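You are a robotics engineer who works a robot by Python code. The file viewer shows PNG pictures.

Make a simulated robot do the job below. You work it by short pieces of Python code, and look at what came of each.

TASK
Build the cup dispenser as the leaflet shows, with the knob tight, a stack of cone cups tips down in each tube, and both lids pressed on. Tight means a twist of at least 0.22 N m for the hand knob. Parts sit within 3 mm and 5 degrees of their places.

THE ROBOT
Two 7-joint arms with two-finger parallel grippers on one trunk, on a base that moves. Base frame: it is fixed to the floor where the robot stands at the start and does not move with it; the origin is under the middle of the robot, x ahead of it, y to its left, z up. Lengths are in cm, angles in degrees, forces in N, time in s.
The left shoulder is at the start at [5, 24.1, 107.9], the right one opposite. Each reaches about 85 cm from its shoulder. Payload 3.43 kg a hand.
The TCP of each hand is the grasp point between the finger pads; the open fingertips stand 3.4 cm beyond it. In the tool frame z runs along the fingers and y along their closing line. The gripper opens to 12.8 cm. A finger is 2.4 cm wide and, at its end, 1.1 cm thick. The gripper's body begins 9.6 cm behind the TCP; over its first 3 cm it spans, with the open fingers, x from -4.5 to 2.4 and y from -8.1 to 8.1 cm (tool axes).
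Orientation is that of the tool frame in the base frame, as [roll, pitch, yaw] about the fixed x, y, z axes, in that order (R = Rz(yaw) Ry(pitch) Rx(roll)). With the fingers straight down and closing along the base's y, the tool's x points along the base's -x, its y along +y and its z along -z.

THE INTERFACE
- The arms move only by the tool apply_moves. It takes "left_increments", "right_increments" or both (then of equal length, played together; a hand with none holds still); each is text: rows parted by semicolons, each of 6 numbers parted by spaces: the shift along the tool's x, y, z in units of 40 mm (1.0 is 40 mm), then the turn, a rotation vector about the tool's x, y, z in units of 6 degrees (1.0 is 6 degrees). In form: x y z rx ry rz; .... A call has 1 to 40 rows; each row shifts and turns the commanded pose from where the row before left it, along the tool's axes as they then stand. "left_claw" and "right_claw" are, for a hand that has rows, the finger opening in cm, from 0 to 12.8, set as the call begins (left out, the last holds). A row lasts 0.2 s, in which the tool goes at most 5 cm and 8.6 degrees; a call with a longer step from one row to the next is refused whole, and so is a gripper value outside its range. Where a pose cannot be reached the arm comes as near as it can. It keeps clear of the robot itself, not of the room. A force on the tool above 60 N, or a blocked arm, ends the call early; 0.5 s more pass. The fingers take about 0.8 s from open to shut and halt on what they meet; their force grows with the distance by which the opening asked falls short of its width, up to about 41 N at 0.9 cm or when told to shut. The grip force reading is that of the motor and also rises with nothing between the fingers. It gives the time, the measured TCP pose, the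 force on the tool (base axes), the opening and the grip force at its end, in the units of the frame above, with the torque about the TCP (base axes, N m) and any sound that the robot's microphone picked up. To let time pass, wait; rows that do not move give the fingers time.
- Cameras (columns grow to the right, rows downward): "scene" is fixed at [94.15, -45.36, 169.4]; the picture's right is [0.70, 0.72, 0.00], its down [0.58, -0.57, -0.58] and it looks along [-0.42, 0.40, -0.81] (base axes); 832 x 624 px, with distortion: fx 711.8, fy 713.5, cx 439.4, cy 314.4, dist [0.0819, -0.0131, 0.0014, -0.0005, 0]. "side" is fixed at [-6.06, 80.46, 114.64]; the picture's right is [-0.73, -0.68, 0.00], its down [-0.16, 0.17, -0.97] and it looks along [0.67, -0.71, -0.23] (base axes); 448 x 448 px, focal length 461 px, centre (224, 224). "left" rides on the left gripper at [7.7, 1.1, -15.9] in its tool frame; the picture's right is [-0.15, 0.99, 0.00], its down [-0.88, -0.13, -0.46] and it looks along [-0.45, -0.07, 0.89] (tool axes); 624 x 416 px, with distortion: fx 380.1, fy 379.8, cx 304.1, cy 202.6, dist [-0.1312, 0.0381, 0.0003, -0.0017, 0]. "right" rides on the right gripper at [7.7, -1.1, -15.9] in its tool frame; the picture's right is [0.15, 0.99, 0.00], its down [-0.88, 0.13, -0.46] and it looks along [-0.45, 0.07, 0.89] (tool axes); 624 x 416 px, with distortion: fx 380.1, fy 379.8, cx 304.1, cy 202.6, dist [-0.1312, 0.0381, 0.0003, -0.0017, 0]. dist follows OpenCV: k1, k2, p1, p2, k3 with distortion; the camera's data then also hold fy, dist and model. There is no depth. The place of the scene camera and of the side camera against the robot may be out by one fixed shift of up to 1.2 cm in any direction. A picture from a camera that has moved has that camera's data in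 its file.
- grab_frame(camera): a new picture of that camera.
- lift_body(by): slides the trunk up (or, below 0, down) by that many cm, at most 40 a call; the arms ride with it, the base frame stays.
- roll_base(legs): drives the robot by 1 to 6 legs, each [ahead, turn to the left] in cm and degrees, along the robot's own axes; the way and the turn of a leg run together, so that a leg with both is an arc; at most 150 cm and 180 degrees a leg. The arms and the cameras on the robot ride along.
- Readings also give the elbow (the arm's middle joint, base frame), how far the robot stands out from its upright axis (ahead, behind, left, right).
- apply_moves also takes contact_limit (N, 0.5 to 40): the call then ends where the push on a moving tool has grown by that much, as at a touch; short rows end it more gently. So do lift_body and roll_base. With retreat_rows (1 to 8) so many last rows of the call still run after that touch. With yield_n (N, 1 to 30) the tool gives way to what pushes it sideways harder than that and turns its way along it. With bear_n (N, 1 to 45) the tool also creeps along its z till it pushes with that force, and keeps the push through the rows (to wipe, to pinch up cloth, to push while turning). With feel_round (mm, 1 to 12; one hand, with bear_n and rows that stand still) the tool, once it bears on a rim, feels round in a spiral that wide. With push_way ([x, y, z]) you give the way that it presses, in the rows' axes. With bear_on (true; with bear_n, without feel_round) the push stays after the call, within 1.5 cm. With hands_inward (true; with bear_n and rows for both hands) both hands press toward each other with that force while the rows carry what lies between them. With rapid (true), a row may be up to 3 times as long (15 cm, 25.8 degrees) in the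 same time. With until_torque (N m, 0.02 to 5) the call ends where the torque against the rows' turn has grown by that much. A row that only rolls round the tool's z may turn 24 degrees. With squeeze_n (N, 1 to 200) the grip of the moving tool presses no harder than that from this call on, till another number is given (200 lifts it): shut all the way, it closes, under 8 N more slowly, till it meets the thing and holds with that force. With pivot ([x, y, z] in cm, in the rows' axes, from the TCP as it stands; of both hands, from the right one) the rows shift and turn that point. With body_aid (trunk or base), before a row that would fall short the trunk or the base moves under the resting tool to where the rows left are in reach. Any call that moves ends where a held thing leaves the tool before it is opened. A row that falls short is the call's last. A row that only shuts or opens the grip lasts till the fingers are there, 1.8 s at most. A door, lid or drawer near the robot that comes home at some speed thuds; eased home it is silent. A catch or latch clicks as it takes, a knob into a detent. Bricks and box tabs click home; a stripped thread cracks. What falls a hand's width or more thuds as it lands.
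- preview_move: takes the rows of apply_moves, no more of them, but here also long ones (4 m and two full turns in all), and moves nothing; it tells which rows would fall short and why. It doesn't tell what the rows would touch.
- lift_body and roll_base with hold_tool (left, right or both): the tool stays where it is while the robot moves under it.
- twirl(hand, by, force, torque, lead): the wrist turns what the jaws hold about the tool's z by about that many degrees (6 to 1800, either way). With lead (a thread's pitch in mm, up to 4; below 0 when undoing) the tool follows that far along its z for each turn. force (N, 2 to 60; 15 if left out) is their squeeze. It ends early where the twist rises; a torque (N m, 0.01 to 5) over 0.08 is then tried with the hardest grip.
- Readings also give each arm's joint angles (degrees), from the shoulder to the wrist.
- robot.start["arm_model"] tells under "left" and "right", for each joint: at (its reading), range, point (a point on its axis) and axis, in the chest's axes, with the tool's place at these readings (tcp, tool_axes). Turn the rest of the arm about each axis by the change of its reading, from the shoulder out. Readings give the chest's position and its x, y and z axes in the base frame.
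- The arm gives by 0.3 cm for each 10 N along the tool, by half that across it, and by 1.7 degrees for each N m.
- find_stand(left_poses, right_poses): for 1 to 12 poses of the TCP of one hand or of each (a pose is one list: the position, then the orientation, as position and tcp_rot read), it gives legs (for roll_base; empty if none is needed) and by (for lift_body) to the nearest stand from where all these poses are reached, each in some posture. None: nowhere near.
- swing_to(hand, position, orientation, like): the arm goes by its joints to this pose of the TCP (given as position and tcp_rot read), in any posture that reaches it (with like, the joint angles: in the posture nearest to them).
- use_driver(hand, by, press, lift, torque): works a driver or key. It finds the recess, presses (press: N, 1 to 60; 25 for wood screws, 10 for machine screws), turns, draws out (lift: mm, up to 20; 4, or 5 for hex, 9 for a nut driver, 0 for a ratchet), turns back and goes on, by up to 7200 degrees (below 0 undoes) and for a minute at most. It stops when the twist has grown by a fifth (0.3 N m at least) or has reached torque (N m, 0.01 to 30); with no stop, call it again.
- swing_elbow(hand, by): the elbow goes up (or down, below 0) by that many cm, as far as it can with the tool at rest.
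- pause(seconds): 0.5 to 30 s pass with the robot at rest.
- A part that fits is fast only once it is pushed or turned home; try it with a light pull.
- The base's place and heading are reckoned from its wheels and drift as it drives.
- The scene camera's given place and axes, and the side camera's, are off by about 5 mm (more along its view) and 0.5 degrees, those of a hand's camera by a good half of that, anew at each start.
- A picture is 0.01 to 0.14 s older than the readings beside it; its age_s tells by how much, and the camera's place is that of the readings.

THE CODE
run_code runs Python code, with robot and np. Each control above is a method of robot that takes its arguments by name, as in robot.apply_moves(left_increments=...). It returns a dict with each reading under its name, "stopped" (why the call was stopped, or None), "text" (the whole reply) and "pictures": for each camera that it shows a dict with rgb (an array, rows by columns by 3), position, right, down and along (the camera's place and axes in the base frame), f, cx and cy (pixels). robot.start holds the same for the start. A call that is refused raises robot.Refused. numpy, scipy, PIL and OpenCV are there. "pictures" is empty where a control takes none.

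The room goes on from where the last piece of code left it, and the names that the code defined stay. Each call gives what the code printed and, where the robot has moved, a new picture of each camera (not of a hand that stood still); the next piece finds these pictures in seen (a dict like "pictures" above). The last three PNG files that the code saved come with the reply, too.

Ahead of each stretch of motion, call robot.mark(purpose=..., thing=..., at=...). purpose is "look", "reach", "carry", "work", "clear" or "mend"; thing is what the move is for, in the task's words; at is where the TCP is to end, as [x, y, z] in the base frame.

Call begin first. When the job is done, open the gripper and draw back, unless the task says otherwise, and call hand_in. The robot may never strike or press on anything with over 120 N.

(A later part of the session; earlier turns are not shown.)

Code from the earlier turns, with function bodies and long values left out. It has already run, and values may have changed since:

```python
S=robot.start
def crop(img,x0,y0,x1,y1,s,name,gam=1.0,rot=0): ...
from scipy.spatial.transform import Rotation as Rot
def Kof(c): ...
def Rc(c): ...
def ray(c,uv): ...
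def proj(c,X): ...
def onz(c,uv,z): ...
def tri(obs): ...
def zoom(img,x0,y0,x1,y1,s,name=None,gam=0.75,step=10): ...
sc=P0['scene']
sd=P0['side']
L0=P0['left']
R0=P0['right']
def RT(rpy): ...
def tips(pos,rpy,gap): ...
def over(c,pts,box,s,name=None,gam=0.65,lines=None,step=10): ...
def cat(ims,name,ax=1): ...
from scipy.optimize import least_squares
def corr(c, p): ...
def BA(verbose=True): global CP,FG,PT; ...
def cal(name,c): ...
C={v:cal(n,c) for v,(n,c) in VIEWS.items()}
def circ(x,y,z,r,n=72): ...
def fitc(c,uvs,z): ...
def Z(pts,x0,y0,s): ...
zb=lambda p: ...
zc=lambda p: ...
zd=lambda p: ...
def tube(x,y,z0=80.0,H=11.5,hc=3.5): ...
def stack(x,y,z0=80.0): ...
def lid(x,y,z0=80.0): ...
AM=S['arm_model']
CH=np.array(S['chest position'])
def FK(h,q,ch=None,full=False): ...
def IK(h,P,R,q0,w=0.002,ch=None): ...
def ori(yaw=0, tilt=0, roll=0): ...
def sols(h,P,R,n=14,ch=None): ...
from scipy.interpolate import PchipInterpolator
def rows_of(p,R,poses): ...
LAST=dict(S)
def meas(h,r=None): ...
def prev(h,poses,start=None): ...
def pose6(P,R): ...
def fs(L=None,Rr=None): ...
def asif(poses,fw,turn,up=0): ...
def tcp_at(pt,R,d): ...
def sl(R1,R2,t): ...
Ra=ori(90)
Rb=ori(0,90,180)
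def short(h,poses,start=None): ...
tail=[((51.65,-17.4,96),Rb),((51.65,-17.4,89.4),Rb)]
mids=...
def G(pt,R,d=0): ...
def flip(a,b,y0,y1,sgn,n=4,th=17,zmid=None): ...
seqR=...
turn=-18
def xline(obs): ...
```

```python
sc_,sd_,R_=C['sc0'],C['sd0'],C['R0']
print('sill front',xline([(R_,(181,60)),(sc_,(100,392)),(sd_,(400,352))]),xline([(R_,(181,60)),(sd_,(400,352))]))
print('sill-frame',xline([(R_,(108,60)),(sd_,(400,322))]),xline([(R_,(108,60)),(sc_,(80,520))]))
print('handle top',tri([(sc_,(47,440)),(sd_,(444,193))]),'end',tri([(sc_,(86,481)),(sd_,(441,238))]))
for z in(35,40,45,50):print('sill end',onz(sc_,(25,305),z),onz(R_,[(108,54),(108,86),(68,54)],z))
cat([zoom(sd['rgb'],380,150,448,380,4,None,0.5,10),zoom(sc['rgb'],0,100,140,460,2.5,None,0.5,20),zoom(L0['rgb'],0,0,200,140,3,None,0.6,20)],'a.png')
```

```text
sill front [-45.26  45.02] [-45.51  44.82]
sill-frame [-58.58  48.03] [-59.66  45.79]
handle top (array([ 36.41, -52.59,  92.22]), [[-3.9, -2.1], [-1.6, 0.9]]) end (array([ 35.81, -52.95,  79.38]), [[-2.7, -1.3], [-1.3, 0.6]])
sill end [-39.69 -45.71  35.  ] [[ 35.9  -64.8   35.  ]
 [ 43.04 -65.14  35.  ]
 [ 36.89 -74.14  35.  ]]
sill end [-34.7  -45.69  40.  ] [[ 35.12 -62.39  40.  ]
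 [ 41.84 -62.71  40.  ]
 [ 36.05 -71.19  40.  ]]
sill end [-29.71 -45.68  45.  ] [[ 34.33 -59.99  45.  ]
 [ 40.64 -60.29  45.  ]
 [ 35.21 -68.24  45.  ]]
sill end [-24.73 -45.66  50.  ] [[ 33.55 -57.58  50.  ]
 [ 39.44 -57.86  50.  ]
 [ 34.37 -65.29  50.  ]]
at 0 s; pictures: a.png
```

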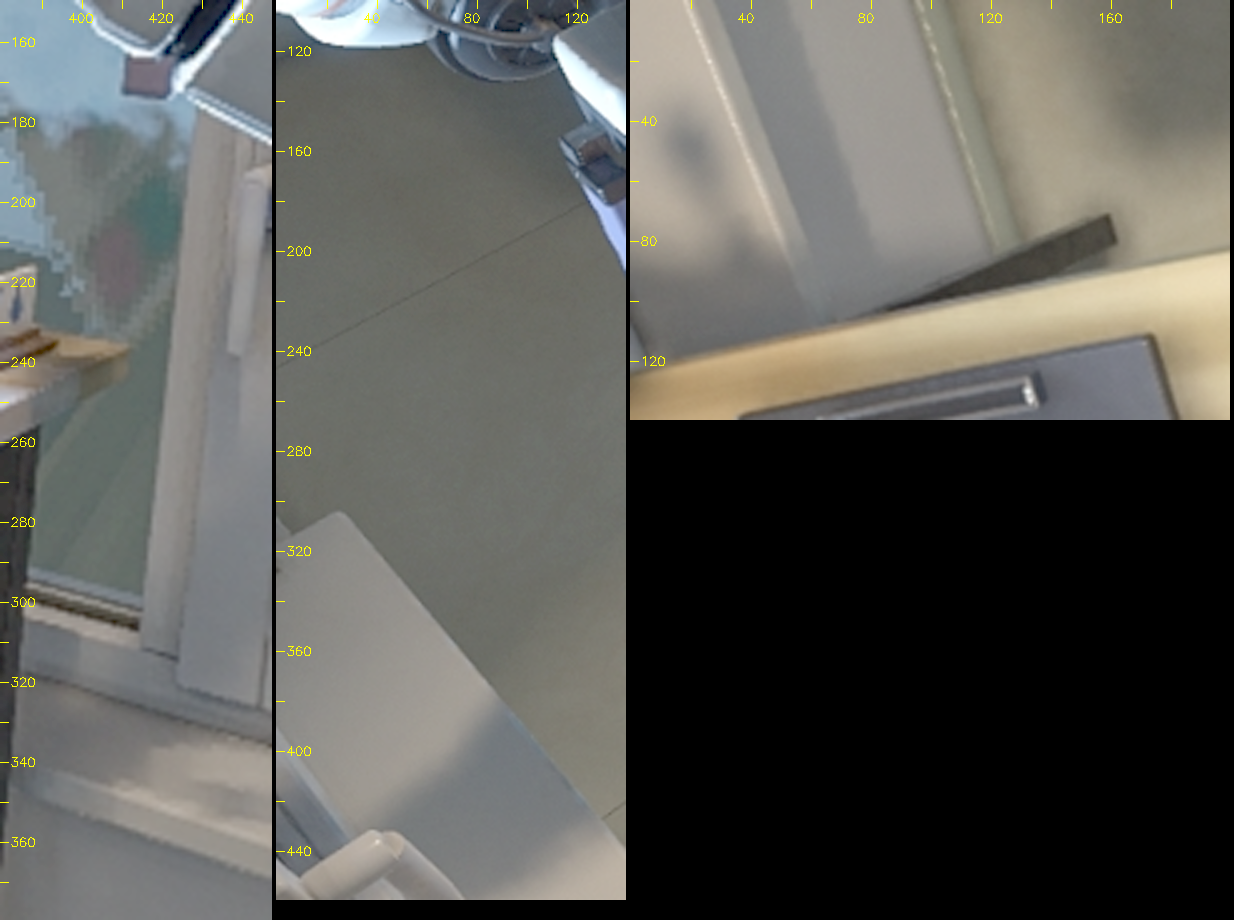

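```python
def toW(P,turn): return Rot.from_euler('z',turn,degrees=True).apply(P)
qR0=np.array(S['right_joint angles'])
(Pt,Rt),=asif([((47.3,-36.5,103),ori(-90))],0,-18)
print(Pt);sols('right',Pt,Rt,20)
def track(h,q,poses,up=0,pref=None,n=6,show=True):
    ch=CH+[0,0,up];p,R=FK(h,q,ch);rg=np.array(AM[h]['range'])
    for P2,R2 in poses:
        worst=0
        for t in np.linspace(0,1,n+1)[1:]:
            Pp=p+(np.array(P2)-p)*t;Rr=sl(R,R2,t);q0=q.copy()
            def r(x):
                pp,Rx,pts=FK(h,x,ch,True)
                m=np.maximum(0,25-np.minimum(x-rg[:,0],rg[:,1]-x))
                return np.r_[(pp-Pp)*5,Rot.from_matrix(Rx@Rr.T).as_rotvec()*150,0.01*(x-q0),0.012*m]
            s=least_squares(r,np.clip(q0,rg[:,0]+1.1,rg[:,1]-1.1),bounds=(rg[:,0]+1,rg[:,1]-1));q=s.x;worst=max(worst,np.linalg.norm(s.fun[:6])/5)
        p,R=np.array(P2,float),R2
        if show:
            pts=FK(h,q,ch,True)[2];print('  q',q.round(0),'elb',pts[3].round(0),'wr',pts[5].round(0),'err %.1f'%worst)
    return q
q1,e=IK('right',Pt,Rt,np.array([95,30,-90,55,-85,90,-70.]))
print(q1,e)
for t in np.linspace(0,1,9):
    p,R,pts=FK('right',qR0+(q1-qR0)*t,None,True);print(toW(p,24).round(0),'elb',toW(pts[3],24).round(0),'z',R[:,2].round(1))
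```

```text
[ 56.26 -20.1  103.  ]
    [ 103.   25.  -75.   61.   91. -113.  110.] elbow [ 33. -35. 115.]
    [103.  25. -76.  61. -89. 113. -70.] elbow [ 33. -35. 115.]
    [ 126.   21. -124.   61.  128.  -92.  102.] elbow [ 30. -34. 125.]
[108.8   25.44 -87.43  60.58 -80.06 107.48 -70.94] 0.0001602726179846797
[ 36.  -8. 105.] elb [ 29. -37. 130.] z [ 0.  0. -1.]
[ 43. -14. 109.] elb [ 26. -44. 124.] z [ 0.2  0.2 -1. ]
[ 48. -19. 108.] elb [ 25. -47. 117.] z [ 0.2  0.3 -0.9]
[ 52. -21. 105.] elb [ 28. -48. 110.] z [ 0.3  0.5 -0.8]
[ 55. -18. 101.] elb [ 32. -45. 105.] z [ 0.2  0.6 -0.8]
[ 57. -12.  98.] elb [ 38. -40. 103.] z [ 0.1  0.6 -0.8]
[58. -5. 97.] elb [ 42. -34. 105.] z [-0.   0.6 -0.8]
[58.  1. 99.] elb [ 45. -26. 110.] z [-0.1  0.3 -0.9]
[ 60.   5. 103.] elb [ 44. -19. 117.] z [ 0.  0. -1.]
at 0 s; pictures: none, as the robot has not moved
```

```python
print('wheels',onz(C['sc0'],[(235,375),(280,370),(360,300),(385,280)],12))
head=[((56,40,102),Ra),((60.6,42.5,83.8),Ra),((60.6,42.5,87),Ra),((56,42,102),Ra)]
for fw,turn,up in[(0,-18,8),(3,-18,8),(2,-20,8),(3,-22,8),(3,-18,4)]:
    s=head+mids['slerp']+tail+[((51.65,-17.4,88.4),Rb),((49,-17.4,89.4),Rb),((49,-14,104),ori(-15,75,180)),((48,5,100),ori(-20,30,180)),((45.9,11.6,84),ori(-20,0,180)),((48,5,108),ori(-20,0,180)),((54.2,-17.35,108),ori(-20,0,180))]
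    print(fw,turn,up,short('left',asif(s,fw,turn,up)))
fw,turn,up=2,-19,8
A=lambda s:asif(s,fw,turn,up)
print('right')
q=track('right',q1,A(seqR))
for sgn in(1,-1):
    print('sgn',sgn)
    y0=-20
    s=[G((55,-40,90),ori(y0,73,180),2.4),G((60.75,-43.5,81.9),ori(y0,73,180),2.4),G((60.75,-43.5,95),ori(y0,73,180),2.4)]+flip((60.75,-43.5,100),(56,-22,123),y0,0,sgn)+[G((54.2,-11.1,123),ori(10,107,0),2.4),G((54.2,-11.1,111),ori(10,107,0),2.4)]
    track('right',q,A(s))
```

```text
wheels [[ -7.01 -19.03  12.  ]
 [ -0.39 -10.12  12.  ]
 [ -3.15  18.6   12.  ]
 [ -3.59  28.03  12.  ]]
0 -18 8 every row is in reach
3 -18 8 left: row 8, 9, 11, 12 (row 8: the arm would meet the robot's body; short by 0.5 cm and 1.0 degrees; another posture of the arm reaches the last pose)
2 -20 8 left: row 11 (row 11: the arm would meet the robot's body; short by 1.7 cm and 0.0 degrees; another posture of the arm reaches the last pose)
3 -22 8 left: row 9, 10, 11 (row 9: the arm would meet the robot's body; short by 5.6 cm and 0.0 degrees; another posture of the arm reaches the last pose)
3 -18 4 left: row 9, 10, 11 (row 9: the arm would meet the robot's body; short by 5.5 cm and 0.0 degrees; another posture of the arm reaches the last pose)
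right
  q [  91.   34. -102.   75.  -86.   79.  -68.] elb [ 32. -40. 108.] wr [ 55. -22. 103.] err 0.0
  q [  91.   14. -101.   86.  -88.   79.  -37.] elb [ 36. -30. 108.] wr [ 47.  -2. 103.] err 0.0
  q [ 99.   7. -93.  64. -89.  74. -21.] elb [ 36. -26. 113.] wr [ 54.  -2. 114.] err 0.0
  q [  81.   -0.  -98.   47. -100.   49.   17.] elb [ 36. -22. 103.] wr [57. -2. 97.] err 0.0
  q [107.  19. -92.  95. -99.  76.  60.] elb [ 34. -32. 117.] wr [ 43.  -4. 119.] err 0.0
  q [ 104.   19.  -95.   97. -103.   73.   62.] elb [ 34. -32. 115.] wr [ 43.  -4. 115.] err 0.0
  q [  51.   43.  -78.  117. -163.   59.   63.] elb [ 24. -44.  93.] wr [ 35. -16.  92.] err 3.6
  q [  88.   18.  -97.   61. -111.   55.   43.] elb [ 35. -32. 106.] wr [ 58. -13. 103.] err 0.8
  q [ 110.   25.  -88.   96. -102.   82.   64.] elb [ 32. -35. 118.] wr [ 43.  -8. 123.] err 0.0
sgn 1
  q [ 110.   19. -146.  109. -163.   69.  136.] elb [ 33. -33. 116.] wr [ 40. -16.  93.] err 5.1
  q [  96.   14. -146.   82. -163.   57.  135.] elb [ 35. -31. 109.] wr [ 47. -16.  86.] err 6.7
  q [ 114.   23. -146.   99. -163.   54.  130.] elb [ 32. -35. 118.] wr [ 46. -19.  97.] err 6.2
  q [ 126.   27. -141.  112. -163.   60.  171.] elb [ 29. -37. 123.] wr [ 42. -17. 105.] err 3.8
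  q [  93.   47.  -88.  119. -163.   62.  171.] elb [ 28. -46. 109.] wr [ 39. -18. 111.] err 6.2
  q [  21.  -22.   -1.  122. -163.   48.  104.] elb [ 17. -13.  82.] wr [ 37. -17. 103.] err 6.3
  q [  22.  -22.   -9.  123. -163.   43.  152.] elb [ 18. -12.  82.] wr [ 36. -14. 106.] err 3.1
  q [  18.  -22.  -21.  123. -163.   42.  156.] elb [ 16. -12.  81.] wr [ 34.  -9. 105.] err 3.8
  q [  -1.  -22.  -26.  119. -162.   24.  144.] elb [  7. -12.  79.] wr [31. -6. 95.] err 3.2
sgn -1
  q [ 110.   19. -146.  109. -163.   69.  136.] elb [ 33. -33. 116.] wr [ 40. -16.  93.] err 5.1
  q [  96.   14. -146.   82. -163.   57.  135.] elb [ 35. -31. 109.] wr [ 47. -16.  86.] err 6.7
  q [ 114.   23. -146.   99. -163.   54.  130.] elb [ 32. -35. 118.] wr [ 46. -19.  97.] err 6.2
  q [ 128.   21. -146.  112. -163.   60.   88.] elb [ 29. -34. 125.] wr [ 42. -16. 104.] err 3.6
  q [ 136.   13. -146.  118. -163.   68.   52.] elb [ 27. -30. 129.] wr [ 38. -12. 107.] err 4.6
  q [ 143.    3. -146.  122. -163.   76.   17.] elb [ 25. -25. 132.] wr [ 34.  -9. 108.] err 4.8
  q [ 151.   -6. -146.  123. -163.   81.  -17.] elb [ 21. -20. 134.] wr [ 32.  -7. 109.] err 4.6
  q [ 159.  -22. -145.  124. -163.   79.   -2.] elb [ 17. -12. 134.] wr [ 30.  -3. 108.] err 4.1
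  q [ 137.  -22. -143.  122. -163.   95.  -12.] elb [ 26. -11. 127.] wr [28. -2. 99.] err 5.4
at 0 s; pictures: scene, side
```

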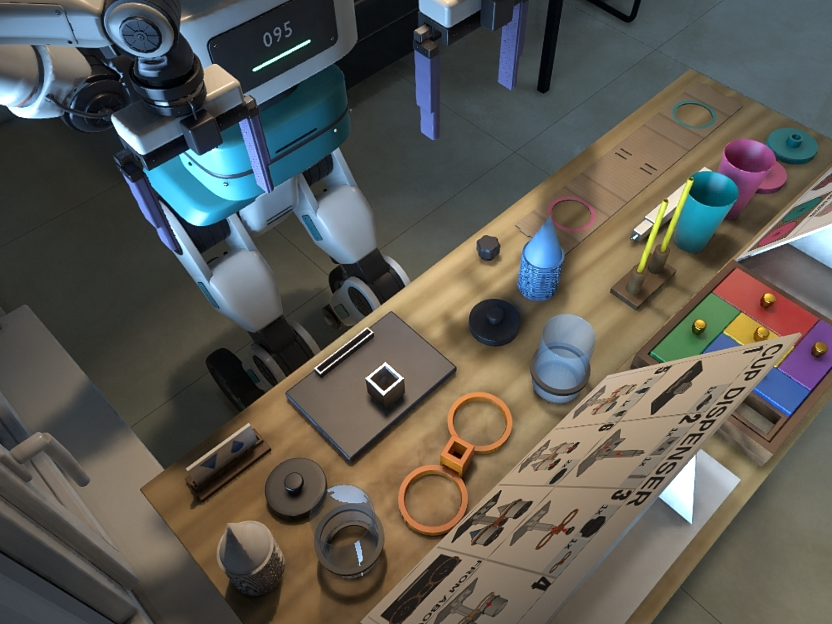

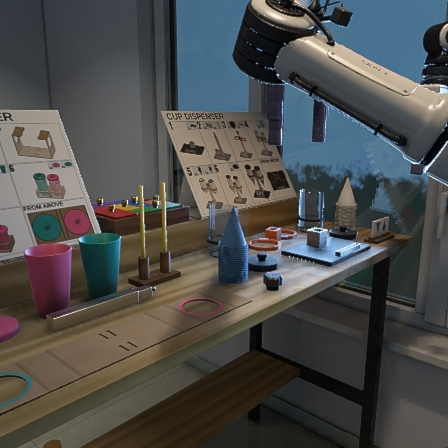

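```python
fw,turn,up=0,-18,8
(Pt,Rt),=A([((47.3,-37,104),ori(90))])
q1,e=IK('right',Pt,Rt,np.array([105,28,-90,60,95,-100,-70.]));print(q1,e)
for t in np.linspace(0,1,9):
    p,R,pts=FK('right',qR0+(q1-qR0)*t,None,True);print(toW(p+[0,0,8],24).round(0),'elb',toW(pts[3]+[0,0,8],24).round(0),'z',toW(R[:,2],24).round(1))
seqR=[((47.3,-38.7,87),ori(90)),((45.5,-17.45,87),ori(90)),G((60,-17,100),ori(15,20,-135),0),G((67.75,-16.85,82.3),ori(15.5,35,180),2.4),G((54.2,-17.35,104),ori(0,35,180),2.4),
       G((50,-25,81.2),ori(0,55,180),3.4),G((66.85,-34.1,90),ori(-10,35,180),1.5),G((54.2,-23.6,110),ori(-10,35,180),1.5)]
q=track('right',q1,A(seqR))
y0=-20
s=[G((55,-40,90),ori(y0,73,180),2.4),G((60.75,-43.5,81.9),ori(y0,73,180),2.4),G((60.75,-43.5,95),ori(y0,73,180),2.4)]+flip((60.75,-43.5,100),(56,-22,123),y0,0,1)+[G((54.2,-11.1,123),ori(10,107,0),2.4),G((54.2,-11.1,111),ori(10,107,0),2.4),((48,-22,112),ori(0,60,0)),((56.2,-34.4,85),ori(0,15,0)),((54.2,-23.6,112),ori(0,15,0))]
track('right',q,A(s))
print('left')
s=head+mids['slerp']+tail+[((49,-17.4,89.4),Rb),((49,-14,104),ori(-15,75,180)),((48,5,100),ori(-20,30,180)),((45.9,11.6,84),ori(-20,0,180)),((54.2,-17.35,108),ori(-20,0,180)),G((69,1.9,90),ori(-20,30,180),1.5),G((54.2,-11.1,110),ori(-30,30,180),1.5)]
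qL=track('left',np.array(S['left_joint angles']),A(s))
y0=-60
for sgn in(1,-1):
    s=[G((52,19,92),ori(y0,60,180),2.4),G((55.7,12.8,81.9),ori(y0,73,180),2.4),G((58,10,95),ori(y0,73,180),2.4)]+flip((58,10,100),(58,-10,123),y0,-30,sgn)+[G((54.2,-23.6,123),ori(-30,107,0),2.4),G((54.2,-23.6,111),ori(-30,107,0),2.4)]
    print(sgn);track('left',qL,A(s))
```

```text
[ 102.6    29.41  -89.56   67.91   97.76 -100.23  -68.76] 0.0001708171664575261
[ 36.  -8. 113.] elb [ 29. -37. 138.] z [-0.  0. -1.]
[ 41.  -2. 122.] elb [ 26. -43. 133.] z [-0.   0.7 -0.7]
[ 50.  -5. 135.] elb [ 26. -47. 126.] z [ 0.2  1.  -0.1]
[ 63. -16. 141.] elb [ 27. -48. 119.] z [0.5 0.7 0.4]
[ 75. -22. 133.] elb [ 31. -46. 114.] z [0.8 0.4 0.3]
[ 82. -18. 119.] elb [ 37. -41. 111.] z [ 0.9  0.4 -0.1]
[ 80.  -6. 108.] elb [ 41. -35. 112.] z [ 0.7  0.4 -0.6]
[ 70.   3. 103.] elb [ 44. -28. 116.] z [ 0.3  0.3 -0.9]
[ 60.   4. 104.] elb [ 45. -21. 122.] z [-0. -0. -1.]
  q [ 89.  32. -98.  70.  92. -81. -70.] elb [ 32. -39. 107.] wr [ 57. -22. 103.] err 0.0
  q [ 89.  13. -98.  81.  90. -81. -40.] elb [ 36. -29. 107.] wr [ 49.  -3. 103.] err 0.0
  q [  97.    4.  -91.   57.   89.  -75. -115.] elb [ 36. -25. 112.] wr [ 56.  -2. 114.] err 0.0
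  q [  81.    2. -100.   47.   79.  -43. -161.] elb [ 36. -23. 103.] wr [57. -3. 96.] err 0.0
  q [ 108.   20.  -95.   96.   76.  -72. -117.] elb [ 33. -33. 117.] wr [ 43.  -4. 117.] err 0.0
  q [  75.   39. -111.  115.    3.  -58.  -85.] elb [ 29. -42. 101.] wr [ 34. -15.  89.] err 0.0
  q [  89.   16. -101.   54.   74.  -52. -140.] elb [ 35. -31. 107.] wr [ 60. -14. 103.] err 0.0
  q [ 113.   24.  -94.   92.   81.  -78. -117.] elb [ 32. -35. 119.] wr [ 45.  -8. 123.] err 0.0
  q [  80.   44. -112.  107.   -9.  -65.  -69.] elb [ 28. -44. 103.] wr [ 40. -20.  90.] err 0.0
  q [  72.   34. -112.   81.  -17.  -52.  -59.] elb [ 30. -40.  99.] wr [ 46. -22.  82.] err 0.0
  q [  88.   42. -111.   97.    1.  -55.  -74.] elb [ 29. -44. 106.] wr [ 46. -22.  95.] err 0.0
  q [ 83.  46. -94. 109.  -1. -60. -43.] elb [ 28. -45. 105.] wr [ 43. -19. 102.] err 0.0
  q [ 72.  44. -78. 116.  -9. -62.  -6.] elb [ 28. -44. 101.] wr [ 40. -17. 104.] err 0.0
  q [ 61.  36. -62. 119. -15. -60.  28.] elb [ 28. -41.  96.] wr [ 38. -14. 105.] err 0.0
  q [ 51.  23. -48. 120. -20. -54.  57.] elb [ 28. -35.  90.] wr [ 36. -11. 107.] err 0.0
  q [ 52.  13. -54. 121. -21. -55.  56.] elb [ 30. -30.  90.] wr [ 33.  -5. 107.] err 0.0
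  q [ 34.  16. -57. 116. -44. -41.  69.] elb [ 23. -31.  83.] wr [33. -5. 95.] err 0.0
  q [ 63.  23. -45. 126.  30. -98.  47.] elb [ 32. -35.  96.] wr [ 33. -12. 116.] err 0.0
  q [ 63.  17. -52.  62.  49. -86.  14.] elb [ 32. -32.  95.] wr [ 58. -17. 100.] err 0.0
  q [  98.   10.  -64.   63.   75. -105.   32.] elb [ 35. -28. 113.] wr [ 53.  -8. 127.] err 0.0
left
  q [ 132.   79. -123.   82.  -84.  100.  -70.] elb [ 11.  54. 112.] wr [ 41.  55. 118.] err 0.0
  q [ 100.   71. -123.   65.  -77.   71.  -81.] elb [ 17.  53. 109.] wr [45. 59. 99.] err 0.0
  q [ 105.   72. -122.   67.  -79.   76.  -80.] elb [ 16.  53. 110.] wr [ 45.  59. 103.] err 0.0
  q [ 128.   81. -116.   80.  -86.  102.  -74.] elb [ 11.  54. 111.] wr [ 40.  57. 118.] err 0.0
  q [ 138.   78. -116.  106.  -77.   93.  -34.] elb [ 11.  54. 113.] wr [ 37.  42. 123.] err 0.0
  q [ 131.   62. -113.  131. -111.   64.   41.] elb [ 18.  50. 118.] wr [ 32.  24. 118.] err 0.0
  q [ 113.    8. -121.  118. -149.   99.  118.] elb [ 34.  26. 119.] wr [ 31.   2. 103.] err 0.0
  q [  96.  -18. -135.   89. -149.  109.  140.] elb [ 34.  13. 109.] wr [32. -8. 88.] err 0.0
  q [  84.  -19. -139.   79. -155.  108.  141.] elb [ 34.  12. 103.] wr [32. -8. 81.] err 0.0
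  q [  84.  -21. -139.   82. -154.  112.  142.] elb [ 33.  12. 103.] wr [30. -9. 81.] err 0.0
  q [ 120.    0. -125.  121. -143.   93.  136.] elb [ 33.  23. 122.] wr [ 28.   1. 102.] err 0.0
  q [ 130.   51. -124.  133. -104.   66.   82.] elb [ 22.  47. 121.] wr [ 32.  20. 112.] err 0.0
  q [ 105.   53. -124.  115.  -92.   66.   58.] elb [ 25.  48. 112.] wr [ 40.  25. 100.] err 0.0
  q [ 112.   -6. -105.   37.  -64.   98.   40.] elb [ 34.  19. 119.] wr [ 57.   0. 124.] err 0.0
  q [ 105.   37. -120.   85. -101.   50.   54.] elb [ 30.  41. 113.] wr [ 52.  24. 104.] err 0.0
  q [ 125.   25. -106.   97.  -84.   70.   59.] elb [ 29.  36. 124.] wr [ 43.   9. 124.] err 0.0
1
  q [ 123.  112. -135.  118.  -60.   37.  -57.] elb [ -3.  53. 101.] wr [27. 49. 97.] err 0.0
  q [  72.   78. -122.   99.   52.   33. -165.] elb [ 13.  54. 104.] wr [31. 46. 82.] err 0.0
  q [  92.   87. -118.  112.   14.   15. -119.] elb [  8.  55. 107.] wr [34. 44. 95.] err 0.0
  q [  33.   85.  -45.  126.    9.   -6. -153.] elb [  8.  55. 105.] wr [ 32.  37. 102.] err 0.0
  q [  79.   76.  -88.  133.  -16.  -30. -171.] elb [ 14.  54. 106.] wr [ 32.  30. 104.] err 0.0
  q [ 132.   37. -146.  130.  -21.  -70. -171.] elb [ 25.  42. 124.] wr [ 34.  20. 105.] err 3.2
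  q [ 169.  -22. -146.  137.   34.  -81. -171.] elb [ 12.  11. 135.] wr [ 25.   8. 109.] err 10.5
  q [ 166.  -22. -146.  124.   24.  -70. -171.] elb [ 13.  11. 135.] wr [ 30.   4. 111.] err 9.9
  q [ 147.  -22. -146.  125.   24.  -86. -171.] elb [ 22.  11. 131.] wr [ 29.   4. 102.] err 12.9
-1
  q [ 123.  112. -135.  118.  -60.   37.  -57.] elb [ -3.  53. 101.] wr [27. 49. 97.] err 0.0
  q [  72.   78. -122.   99.   52.   33. -165.] elb [ 13.  54. 104.] wr [31. 46. 82.] err 0.0
  q [  92.   87. -118.  112.   14.   15. -119.] elb [  8.  55. 107.] wr [34. 44. 95.] err 0.0
  q [ 130.   84. -146.  126.  121.    9. -171.] elb [  9.  55. 109.] wr [ 33.  38. 101.] err 0.4
  q [ 117.   73. -130.  133.  153.   34. -152.] elb [ 15.  53. 112.] wr [ 32.  30. 103.] err 0.2
  q [ 111.   57. -119.  134.  160.   59. -111.] elb [ 23.  49. 114.] wr [ 32.  22. 105.] err 0.0
  q [ 96.  42. -97. 127. 162.  76. -80.] elb [ 29.  43. 110.] wr [ 34.  14. 107.] err 0.0
  q [  76.   12.  -77.  110.  155.   79. -101.] elb [ 35.  29. 101.] wr [ 35.  -1. 107.] err 0.0
  q [ 59.  13. -82. 105. 135.  74. -93.] elb [31. 29. 92.] wr [35. -1. 95.] err 0.0
at 0 s; pictures: none, as the robot has not moved
```

```python
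for fw,turn,up in[(0,-20,8),(-1,-19,8),(0,-22,8),(0,-17,8),(0,-19,10),(0,-19,6)]:
    s=head+mids['slerp']+tail+[((51.65,-17.4,88.4),Rb),((49,-17.4,89.4),Rb),((49,-14,104),ori(-15,75,180)),((48,5,100),ori(-20,30,180)),((45.9,11.6,84),ori(-20,0,180)),((48,5,108),ori(-20,0,180)),((54.2,-17.35,108),ori(-20,0,180))]
    print(fw,turn,up,short('left',asif(s,fw,turn,up)))
def swing_eval(q,show=False):
    ts=np.linspace(0,1,13);F=[FK('right',qR0+(q-qR0)*t,CH+[0,0,8],True) for t in ts]
    P=np.array([f[0] for f in F]);a,b=P[0],P[-1];u=(b-a)/np.linalg.norm(b-a)
    tt=np.clip((P-a)@u,0,np.linalg.norm(b-a));dev=np.linalg.norm(P-a-tt[:,None]*u,axis=1).max()
    sink=min(a[2],b[2])-P[:,2].min();L=np.linalg.norm(np.diff(P,axis=0),axis=1).sum()
    if show:
        for f in F:print(toW(f[0],24).round(0),'elb',toW(f[2][3],24).round(0),'z',toW(f[1][:,2],24).round(1))
    return dev,sink,L,P
best=[]
for x in(48,54,60):
  for y in(-30,-22,-14):
    for z in(104,110):
      for tl in(0,20,40):
        for j3 in(-100,-125):
            Rt=Rot.from_euler('z',35,degrees=True).as_matrix()@Rot.from_euler('y',-tl,degrees=True).as_matrix()@ori(109-35)
            q,e=IK('right',np.array([x,y,z-8.]),Rt,np.array([110,40,j3,90,90,-60,-70.]),w=0.01)
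            if e<0.1:
                d,s_,L,_=swing_eval(q);best.append((round(d,1),round(s_,1),round(L),x,y,z,tl,q.round(0)))
best.sort(key=lambda b:b[0])
for b in best[:25]:print(b)
```

```text
0 -20 8 every row is in reach
-1 -19 8 every row is in reach
0 -22 8 every row is in reach
0 -17 8 every row is in reach
0 -19 10 every row is in reach
0 -19 6 every row is in reach
(np.float64(25.2), np.float64(0.0), 66, 48, -14, 104, 40, array([ 121.,   57., -112.,  126.,   81.,  -51.,  -34.]))
(np.float64(26.1), np.float64(0.0), 69, 48, -14, 104, 40, array([109.,  58., -99., 126.,  79., -57., -35.]))
(np.float64(26.3), np.float64(0.0), 69, 48, -22, 104, 40, array([ 123.,   71., -115.,  125.,   89.,  -52.,  -53.]))
(np.float64(26.7), np.float64(0.0), 72, 54, -14, 104, 40, array([ 118.,   50., -113.,  113.,   86.,  -47.,  -42.]))
(np.float64(27.0), np.float64(0.0), 71, 48, -22, 104, 40, array([ 110.,   72., -100.,  125.,   87.,  -56.,  -53.]))
(np.float64(27.5), np.float64(0.0), 74, 54, -22, 104, 40, array([ 120.,   62., -115.,  112.,   94.,  -48.,  -59.]))
(np.float64(27.7), np.float64(0.0), 71, 48, -14, 110, 40, array([ 129.,   55., -110.,  122.,   93.,  -55.,  -39.]))
(np.float64(28.1), np.float64(0.0), 75, 54, -14, 104, 40, array([ 108.,   52., -100.,  113.,   82.,  -54.,  -43.]))
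(np.float64(28.3), np.float64(0.0), 74, 48, -22, 110, 40, array([ 129.,   69., -110.,  121.,   98.,  -59.,  -56.]))
(np.float64(28.6), np.float64(0.0), 74, 48, -14, 110, 40, array([117.,  57., -96., 122.,  89., -62., -39.]))
(np.float64(28.7), np.float64(0.0), 77, 54, -22, 104, 40, array([ 108.,   64., -101.,  112.,   90.,  -54.,  -59.]))
(np.float64(28.8), np.float64(0.0), 79, 60, -14, 104, 40, array([ 115.,   44., -113.,   98.,   94.,  -45.,  -53.]))
(np.float64(28.9), np.float64(0.0), 76, 48, -22, 110, 40, array([117.,  70., -96., 121.,  96., -64., -55.]))
(np.float64(28.9), np.float64(0.0), 76, 54, -14, 110, 40, array([ 125.,   49., -110.,  109.,   96.,  -53.,  -47.]))
(np.float64(29.0), np.float64(0.0), 78, 48, -30, 104, 40, array([ 123.,   82., -114.,  119.,   97.,  -56.,  -73.]))
(np.float64(29.2), np.float64(0.0), 79, 48, -30, 104, 40, array([ 110.,   83., -100.,  119.,   96.,  -58.,  -72.]))
(np.float64(29.3), np.float64(0.0), 78, 54, -22, 110, 40, array([ 125.,   61., -111.,  108.,  101.,  -55.,  -62.]))
(np.float64(29.5), np.float64(0.0), 81, 54, -30, 104, 40, array([ 120.,   72., -114.,  106.,  102.,  -52.,  -77.]))
(np.float64(29.5), np.float64(0.0), 81, 60, -22, 104, 40, array([ 115.,   54., -113.,   97.,  100.,  -46.,  -68.]))
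(np.float64(30.0), np.float64(0.0), 82, 48, -30, 110, 40, array([ 129.,   80., -109.,  115.,  104.,  -65.,  -72.]))
(np.float64(30.0), np.float64(0.0), 80, 54, -14, 110, 40, array([114.,  51., -97., 109.,  91., -60., -47.]))
(np.float64(30.2), np.float64(0.0), 84, 54, -30, 104, 40, array([ 108.,   73., -100.,  106.,   99.,  -56.,  -76.]))
(np.float64(30.2), np.float64(0.0), 82, 54, -22, 110, 40, array([114.,  62., -97., 108.,  97., -61., -61.]))
(np.float64(30.3), np.float64(0.0), 84, 48, -30, 110, 40, array([116.,  80., -95., 115., 102., -67., -72.]))
(np.float64(30.3), np.float64(0.0), 83, 60, -14, 104, 40, array([ 106.,   46., -100.,   98.,   88.,  -52.,  -53.]))
at 0 s; pictures: scene, side
```

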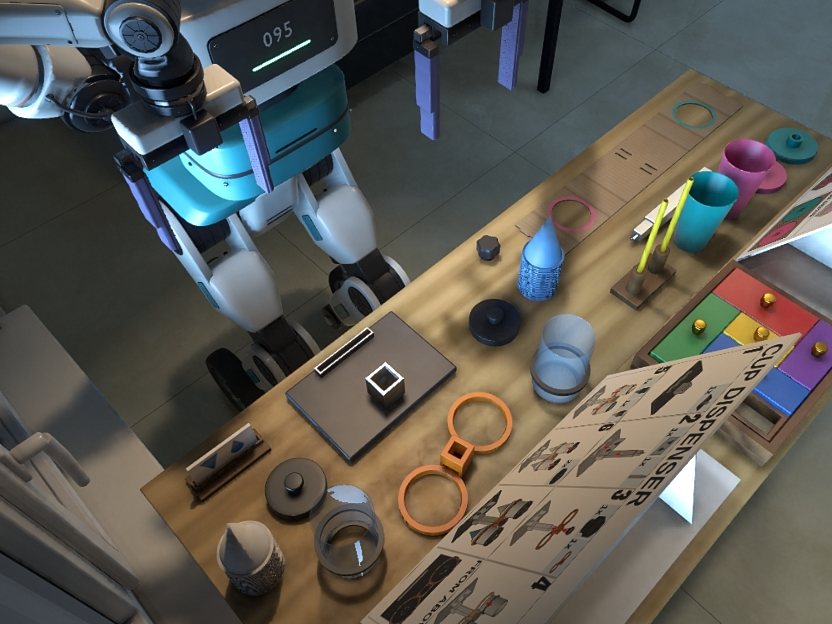

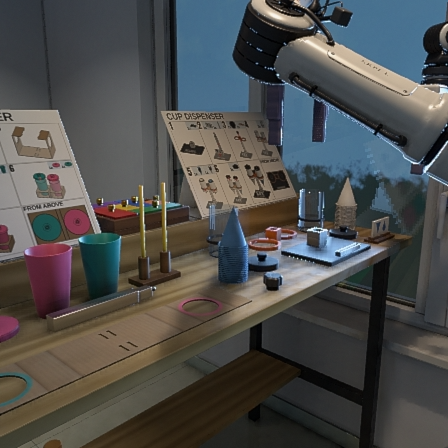

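```python
def upd(r,show=True,hs=('left','right')):
    global LAST
    LAST=dict(LAST);LAST.update({k:v for k,v in r.items() if k!='pictures'})
    if show:
        print('t',r.get('time_s'),'stopped:',r.get('stopped'))
        for h in hs:
            if h+'_position' in r: print(' ',h,r[h+'_position'],r[h+'_tcp_rot'],'F',r.get(h+'_wrist_force'),'T',r.get(h+'_ft_torque'),'gap',r.get(h+'_finger_gap'),'gf',r.get(h+'_gripper_force'),'\n    q',r.get(h+'_joint angles'),'elb',r.get(h+'_elbow'))
    return r
robot.mark(purpose='reach',thing='card',at=[47.3,-38.7,87])
r=upd(robot.lift_body(by=8),False)
r=upd(robot.roll_base(legs=[[0,24]]),False);print(r['text'])
```

```text
time_s: 3.5
left_position: [35.99, 25.31, 119.89]
left_tcp_rot: [-179.9, 0.1, -156.5]
left_wrist_force: [0.0, 0.5, 0.1]
left_ft_torque: [-0.02, -0.02, 0.01]
left_finger_gap: 12.81
left_gripper_force: 0.0
left_joint angles: [118.7, 20.6, -79.0, 79.6, -65.3, 114.1, -112.9]
left_elbow: [14.71, 42.68, 130.37]
right_position: [36.19, -8.18, 113.13]
right_tcp_rot: [179.9, 0.0, -156.5]
right_wrist_force: [0.7, -0.1, -0.4]
right_ft_torque: [0.0, 0.03, 0.03]
right_finger_gap: 12.8
right_gripper_force: 0.0
right_joint angles: [-12.0, 134.0, 44.7, 123.1, -40.4, 85.3, -126.5]
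right_elbow: [27.9, -37.24, 137.63]
trunk travel left (down, up): [-33.0, 7.1]
robot x, y, heading: [-0.02, -0.02, 23.7]
stands out: [47.6, 28.0, 39.9, 52.6]
chest position: [0.03, 0.1, 115.99]
chest axes: [[0.9173, 0.3981, 0.0], [-0.3981, 0.9173, -0.0001], [0.0, 0.0001, 1.0]]
at 4 s; pictures: scene, right, left, side
```

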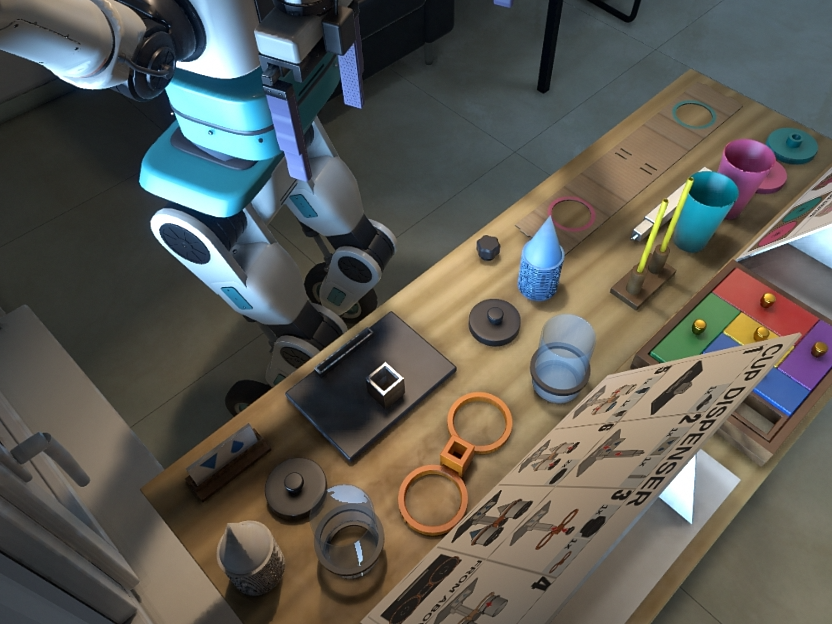

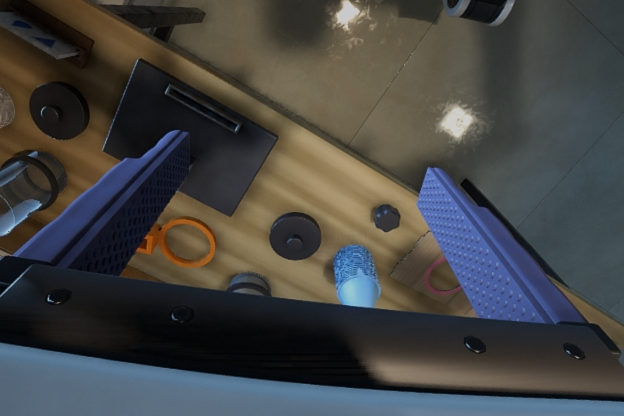

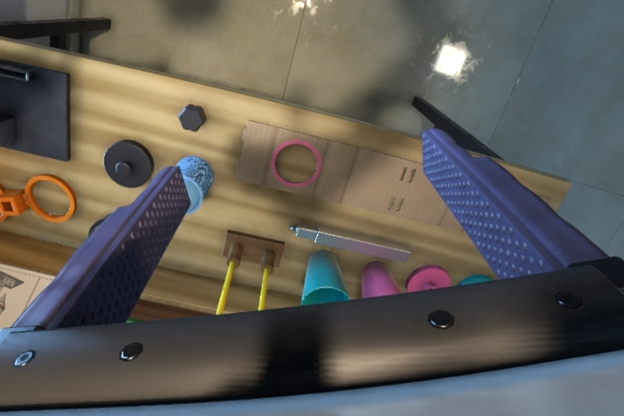

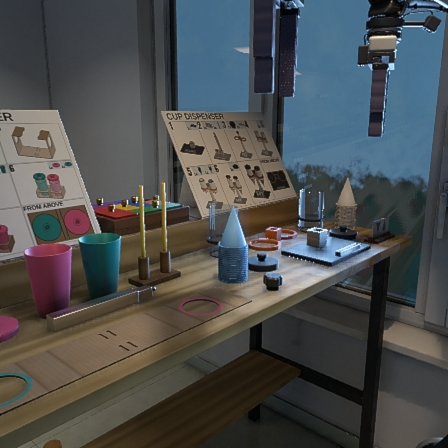

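```python
P1=dict(seen);S1=dict(LAST)
for h in('left','right'):
    p,R=meas(h);c=P1[h];print(h,R.T@(c['position']-p),(Rc(c)@R).round(4).tolist())
print(proj(cal('right',P1['right']),np.array([PT['knob'],PT['pA'],PT['pD']])),proj(cal('left',P1['left']),np.array([PT['knob'],PT['pA'],PT['postA']])))
Rt=Rot.from_euler('z',25,degrees=True).as_matrix()@Rot.from_euler('y',-20,degrees=True).as_matrix()@ori(109-25)
Pt=np.array([53,-21,108.])
q,e=IK('right',Pt-[0,0,8],Rt,np.array([110,40,-105,90,90,-70,-70.]),w=0.01);print(q,e);swing_eval(q,True)
Rz=Rot.from_euler('z',23.5,degrees=True).as_matrix()
ps=pose6(Rz@Pt,Rz@Rt);print(ps)
try:
    r=upd(robot.swing_to(hand='right',position=ps[:3],orientation=ps[3:],like=[float(v) for v in q]),False);print(r['text'])
except robot.Refused as ex: print('refused',ex)
```

```text
left [  7.66   1.3  -16.01] [[-0.1455, 0.9893, -0.0018], [-0.8819, -0.1304, -0.4531], [-0.4485, -0.0644, 0.8915]]
right [  7.76  -1.01 -16.19] [[0.1461, 0.9892, -0.0006], [-0.8802, 0.1297, -0.4566], [-0.4516, 0.0672, 0.8896]]
[[385.94 221.22]
 [274.83 138.25]
 [134.86  59.26]] [[189.36 118.15]
 [ 64.88  74.08]
 [409.17 251.85]]
[ 117.41   47.7  -100.86   97.86  101.06  -78.88  -59.08] 0.005576613057234326
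[ 36.  -8. 113.] elb [ 29. -37. 138.] z [-0.  0. -1.]
[ 37.  -4. 117.] elb [ 26. -41. 135.] z [-0.1  0.4 -0.9]
[ 39.  -2. 123.] elb [ 25. -45. 132.] z [-0.1  0.8 -0.6]
[ 44.  -2. 131.] elb [ 24. -47. 128.] z [ 0.   1.  -0.2]
[ 50.  -6. 137.] elb [ 24. -48. 124.] z [0.2 1.  0.1]
[ 56. -10. 140.] elb [ 26. -49. 120.] z [0.4 0.8 0.4]
[ 63. -13. 138.] elb [ 28. -48. 117.] z [0.6 0.7 0.4]
[ 69. -12. 134.] elb [ 31. -46. 115.] z [0.7 0.6 0.3]
[ 71.  -8. 128.] elb [ 35. -44. 115.] z [0.8 0.6 0.1]
[ 71.  -2. 121.] elb [ 38. -41. 116.] z [ 0.7  0.7 -0.2]
[ 67.   2. 115.] elb [ 40. -38. 118.] z [ 0.6  0.6 -0.5]
[ 62.   4. 110.] elb [ 41. -35. 121.] z [ 0.4  0.5 -0.8]
[ 57.   2. 108.] elb [ 41. -32. 126.] z [ 0.2  0.3 -0.9]
[56.97791438984174, 1.8754390909504444, 108.0, -160.10094118515005, 2.0488088416705987, -47.140563174781484]
time_s: 8.6
left_position: [35.98, 25.31, 119.91]
left_tcp_rot: [-179.9, 0.1, -156.5]
left_wrist_force: [0.0, -0.8, -0.3]
left_ft_torque: [0.02, 0.01, 0.02]
left_finger_gap: 12.81
left_gripper_force: 0.1
left_joint angles: [118.5, 20.6, -78.7, 79.6, -65.5, 114.2, -112.9]
left_elbow: [14.98, 42.79, 130.42]
right_position: [56.94, 2.05, 107.96]
right_tcp_rot: [-160.1, 1.9, -47.1]
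right_wrist_force: [0.4, -0.4, -0.5]
right_ft_torque: [0.0, -0.05, 0.01]
right_finger_gap: 12.8
right_gripper_force: 0.0
right_joint angles: [116.1, 47.9, -99.2, 97.8, 100.3, -79.7, -59.0]
right_elbow: [41.05, -32.07, 125.48]
trunk travel left (down, up): [-33.0, 7.1]
robot x, y, heading: [-0.02, -0.02, 23.7]
stands out: [61.1, 28.0, 39.9, 52.4]
chest position: [0.03, 0.09, 116.0]
chest axes: [[0.9172, 0.3984, 0.0], [-0.3984, 0.9172, 0.0], [0.0, 0.0, 1.0]]
at 9 s; pictures: scene, right, side
```

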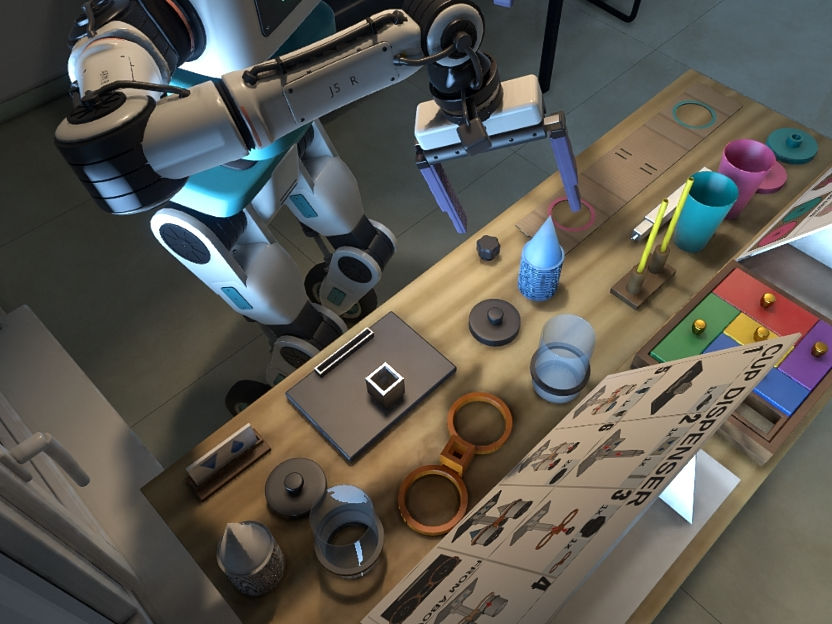

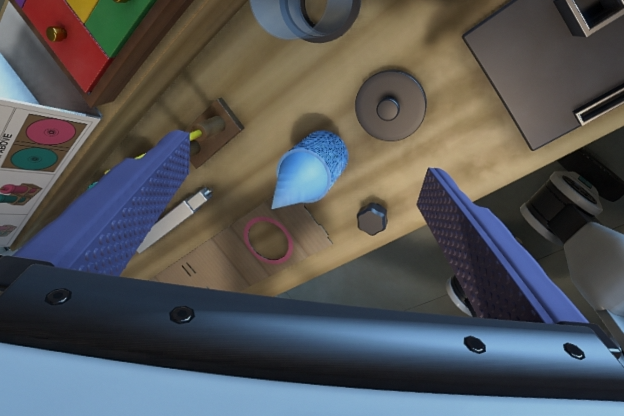

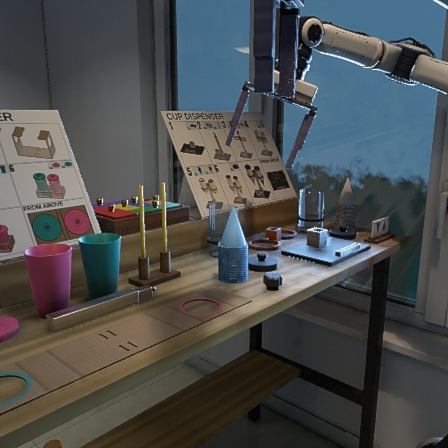

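```python
from scipy.interpolate import CubicSpline
P2=dict(seen);S2=dict(LAST)
def plan(start,wps,v=3.6,w=7.5,n=None,ease=True):
    Ps=np.array([start[0]]+[np.array(p,float) for p,_ in wps]);Rs=Rot.from_matrix(np.array([start[1]]+[R for _,R in wps]))
    d=np.maximum(np.linalg.norm(np.diff(Ps,axis=0),axis=1)/v,np.degrees((Rs[:-1].inv()*Rs[1:]).magnitude())/w)+1e-4
    s=np.r_[0,np.cumsum(d)]
    fp=PchipInterpolator(s,Ps)
    Q=Rs.as_quat()
    for i in range(1,len(Q)):
        if Q[i]@Q[i-1]<0:Q[i]*=-1
    fq=PchipInterpolator(s,Q)
    ss=np.linspace(0,s[-1],600);Pd=fp(ss);Rd=Rot.from_quat(fq(ss))
    dd=np.maximum(np.linalg.norm(np.diff(Pd,axis=0),axis=1)/v,np.degrees((Rd[:-1].inv()*Rd[1:]).magnitude())/w)+1e-9
    L=np.r_[0,np.cumsum(dd)]
    N=n or int(np.ceil(L[-1]+(2 if ease else 0)));N=max(N,1)
    wt=np.ones(N)
    if ease and N>=3:
        k=np.arange(N);wt=np.minimum(1,np.minimum(k+1,N-k)/3.0+0.02)
    u=np.cumsum(wt)/wt.sum()*L[-1];sv=np.interp(u,L,ss);sv[-1]=s[-1]
    return [(fp(x),Rot.from_quat(fq(x)).as_matrix()) for x in sv]
def mkrows(left=None,right=None,v=3.6,w=7.5,hold=0,ease=True,n=None):
    W={h:x for h,x in(('left',left),('right',right)) if x}
    N=n or max(len(plan(meas(h),x,v,w,ease=ease)) for h,x in W.items())
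    PL={h:plan(meas(h),x,v,w,N,ease) for h,x in W.items()}
    for h in PL: PL[h]+= [PL[h][-1]]*hold
    return {h+'_increments':rows_of(*meas(h),PL[h]) for h in W},PL
def pv(left=None,right=None,**k):
    kw,PL=mkrows(left,right,**k);t=robot.preview_move(**kw)['text'];print('rows',len(list(PL.values())[0]),t);return t
def go(left=None,right=None,v=3.6,w=7.5,hold=0,ease=True,n=None,check=True,**extra):
    kw,PL=mkrows(left,right,v,w,hold,ease,n)
    if check:
        t=robot.preview_move(**kw)['text']
        if 'every row is in reach' not in t: print('NOT MOVED:',t);return None
    r=robot.apply_moves(**kw,**extra);return upd(r,True,[h for h in PL])
Rz=Rot.from_euler('z',23.5+19,degrees=True).as_matrix()
robot.mark(purpose='reach',thing='card',at=[47.3,-38.7,87])
r=go(right=[(Rz@np.array([48,-37.5,102.]),Rz@ori(90))],right_claw=5.0)
e=np.array(LAST['right_elbow']);print('elbow after turn',Rz.T@e)
```

```text
t 10.0 stopped: None
  right [60.79, 4.6, 102.12] [179.7, 0.5, -47.4] F [-0.2, 0.1, 0.0] T [-0.03, 0.0, 0.01] gap 5.02 gf 0.0 
    q [107.7, 26.6, -103.6, 64.4, 107.1, -92.0, -72.9] elb [44.1, -20.23, 124.11]
elbow after turn [ 18.85 -44.71 124.11]
at 10 s; pictures: scene, right, side
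```

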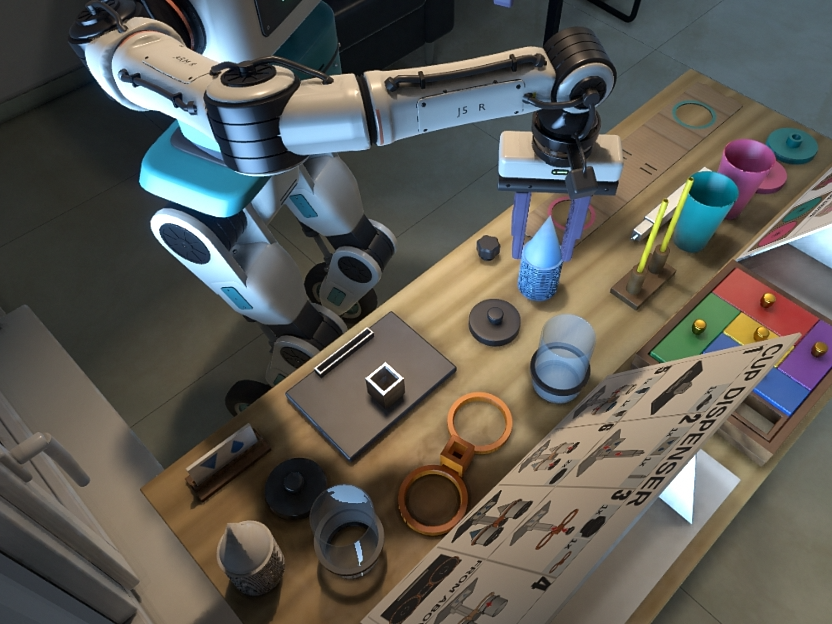

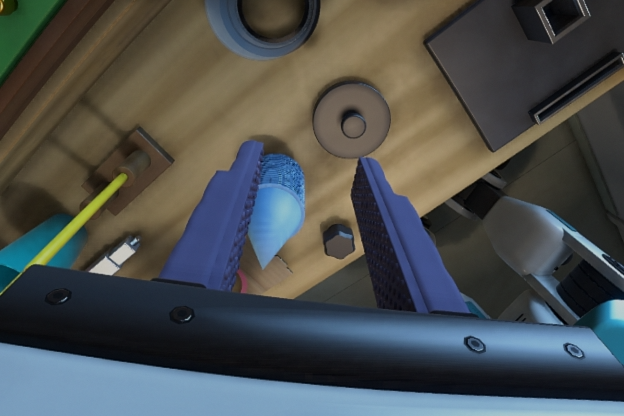

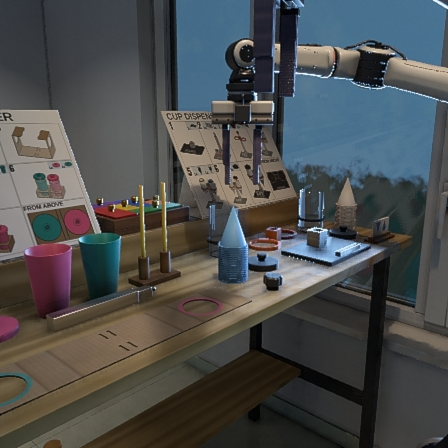

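```python
P3=dict(seen);S3=dict(LAST)
r=upd(robot.roll_base(legs=[[0,-42.5]]),False);print(r['text'])
```

```text
time_s: 12.5
left_position: [43.65, -6.34, 119.95]
left_tcp_rot: [179.9, 0.0, 160.0]
left_wrist_force: [-0.2, 0.2, 0.4]
left_ft_torque: [-0.03, 0.01, 0.0]
left_finger_gap: 12.81
left_gripper_force: 0.0
left_joint angles: [118.5, 20.5, -78.7, 79.6, -65.5, 114.2, -112.9]
left_elbow: [40.22, 20.5, 130.18]
right_position: [47.28, -38.25, 102.09]
right_tcp_rot: [-180.0, 0.3, -91.0]
right_wrist_force: [0.1, -0.5, -0.1]
right_ft_torque: [0.01, -0.01, -0.01]
right_finger_gap: 5.02
right_gripper_force: 0.1
right_joint angles: [107.7, 26.8, -103.5, 64.9, 106.8, -91.8, -72.6]
right_elbow: [17.88, -44.96, 124.28]
trunk travel left (down, up): [-33.0, 7.1]
robot x, y, heading: [0.14, 0.1, -20.2]
stands out: [64.5, 28.0, 39.9, 43.2]
chest position: [0.05, 0.12, 116.0]
chest axes: [[0.9398, -0.3418, -0.0001], [0.3418, 0.9398, -0.0003], [0.0002, 0.0003, 1.0]]
at 12 s; pictures: scene, right, left, side
```

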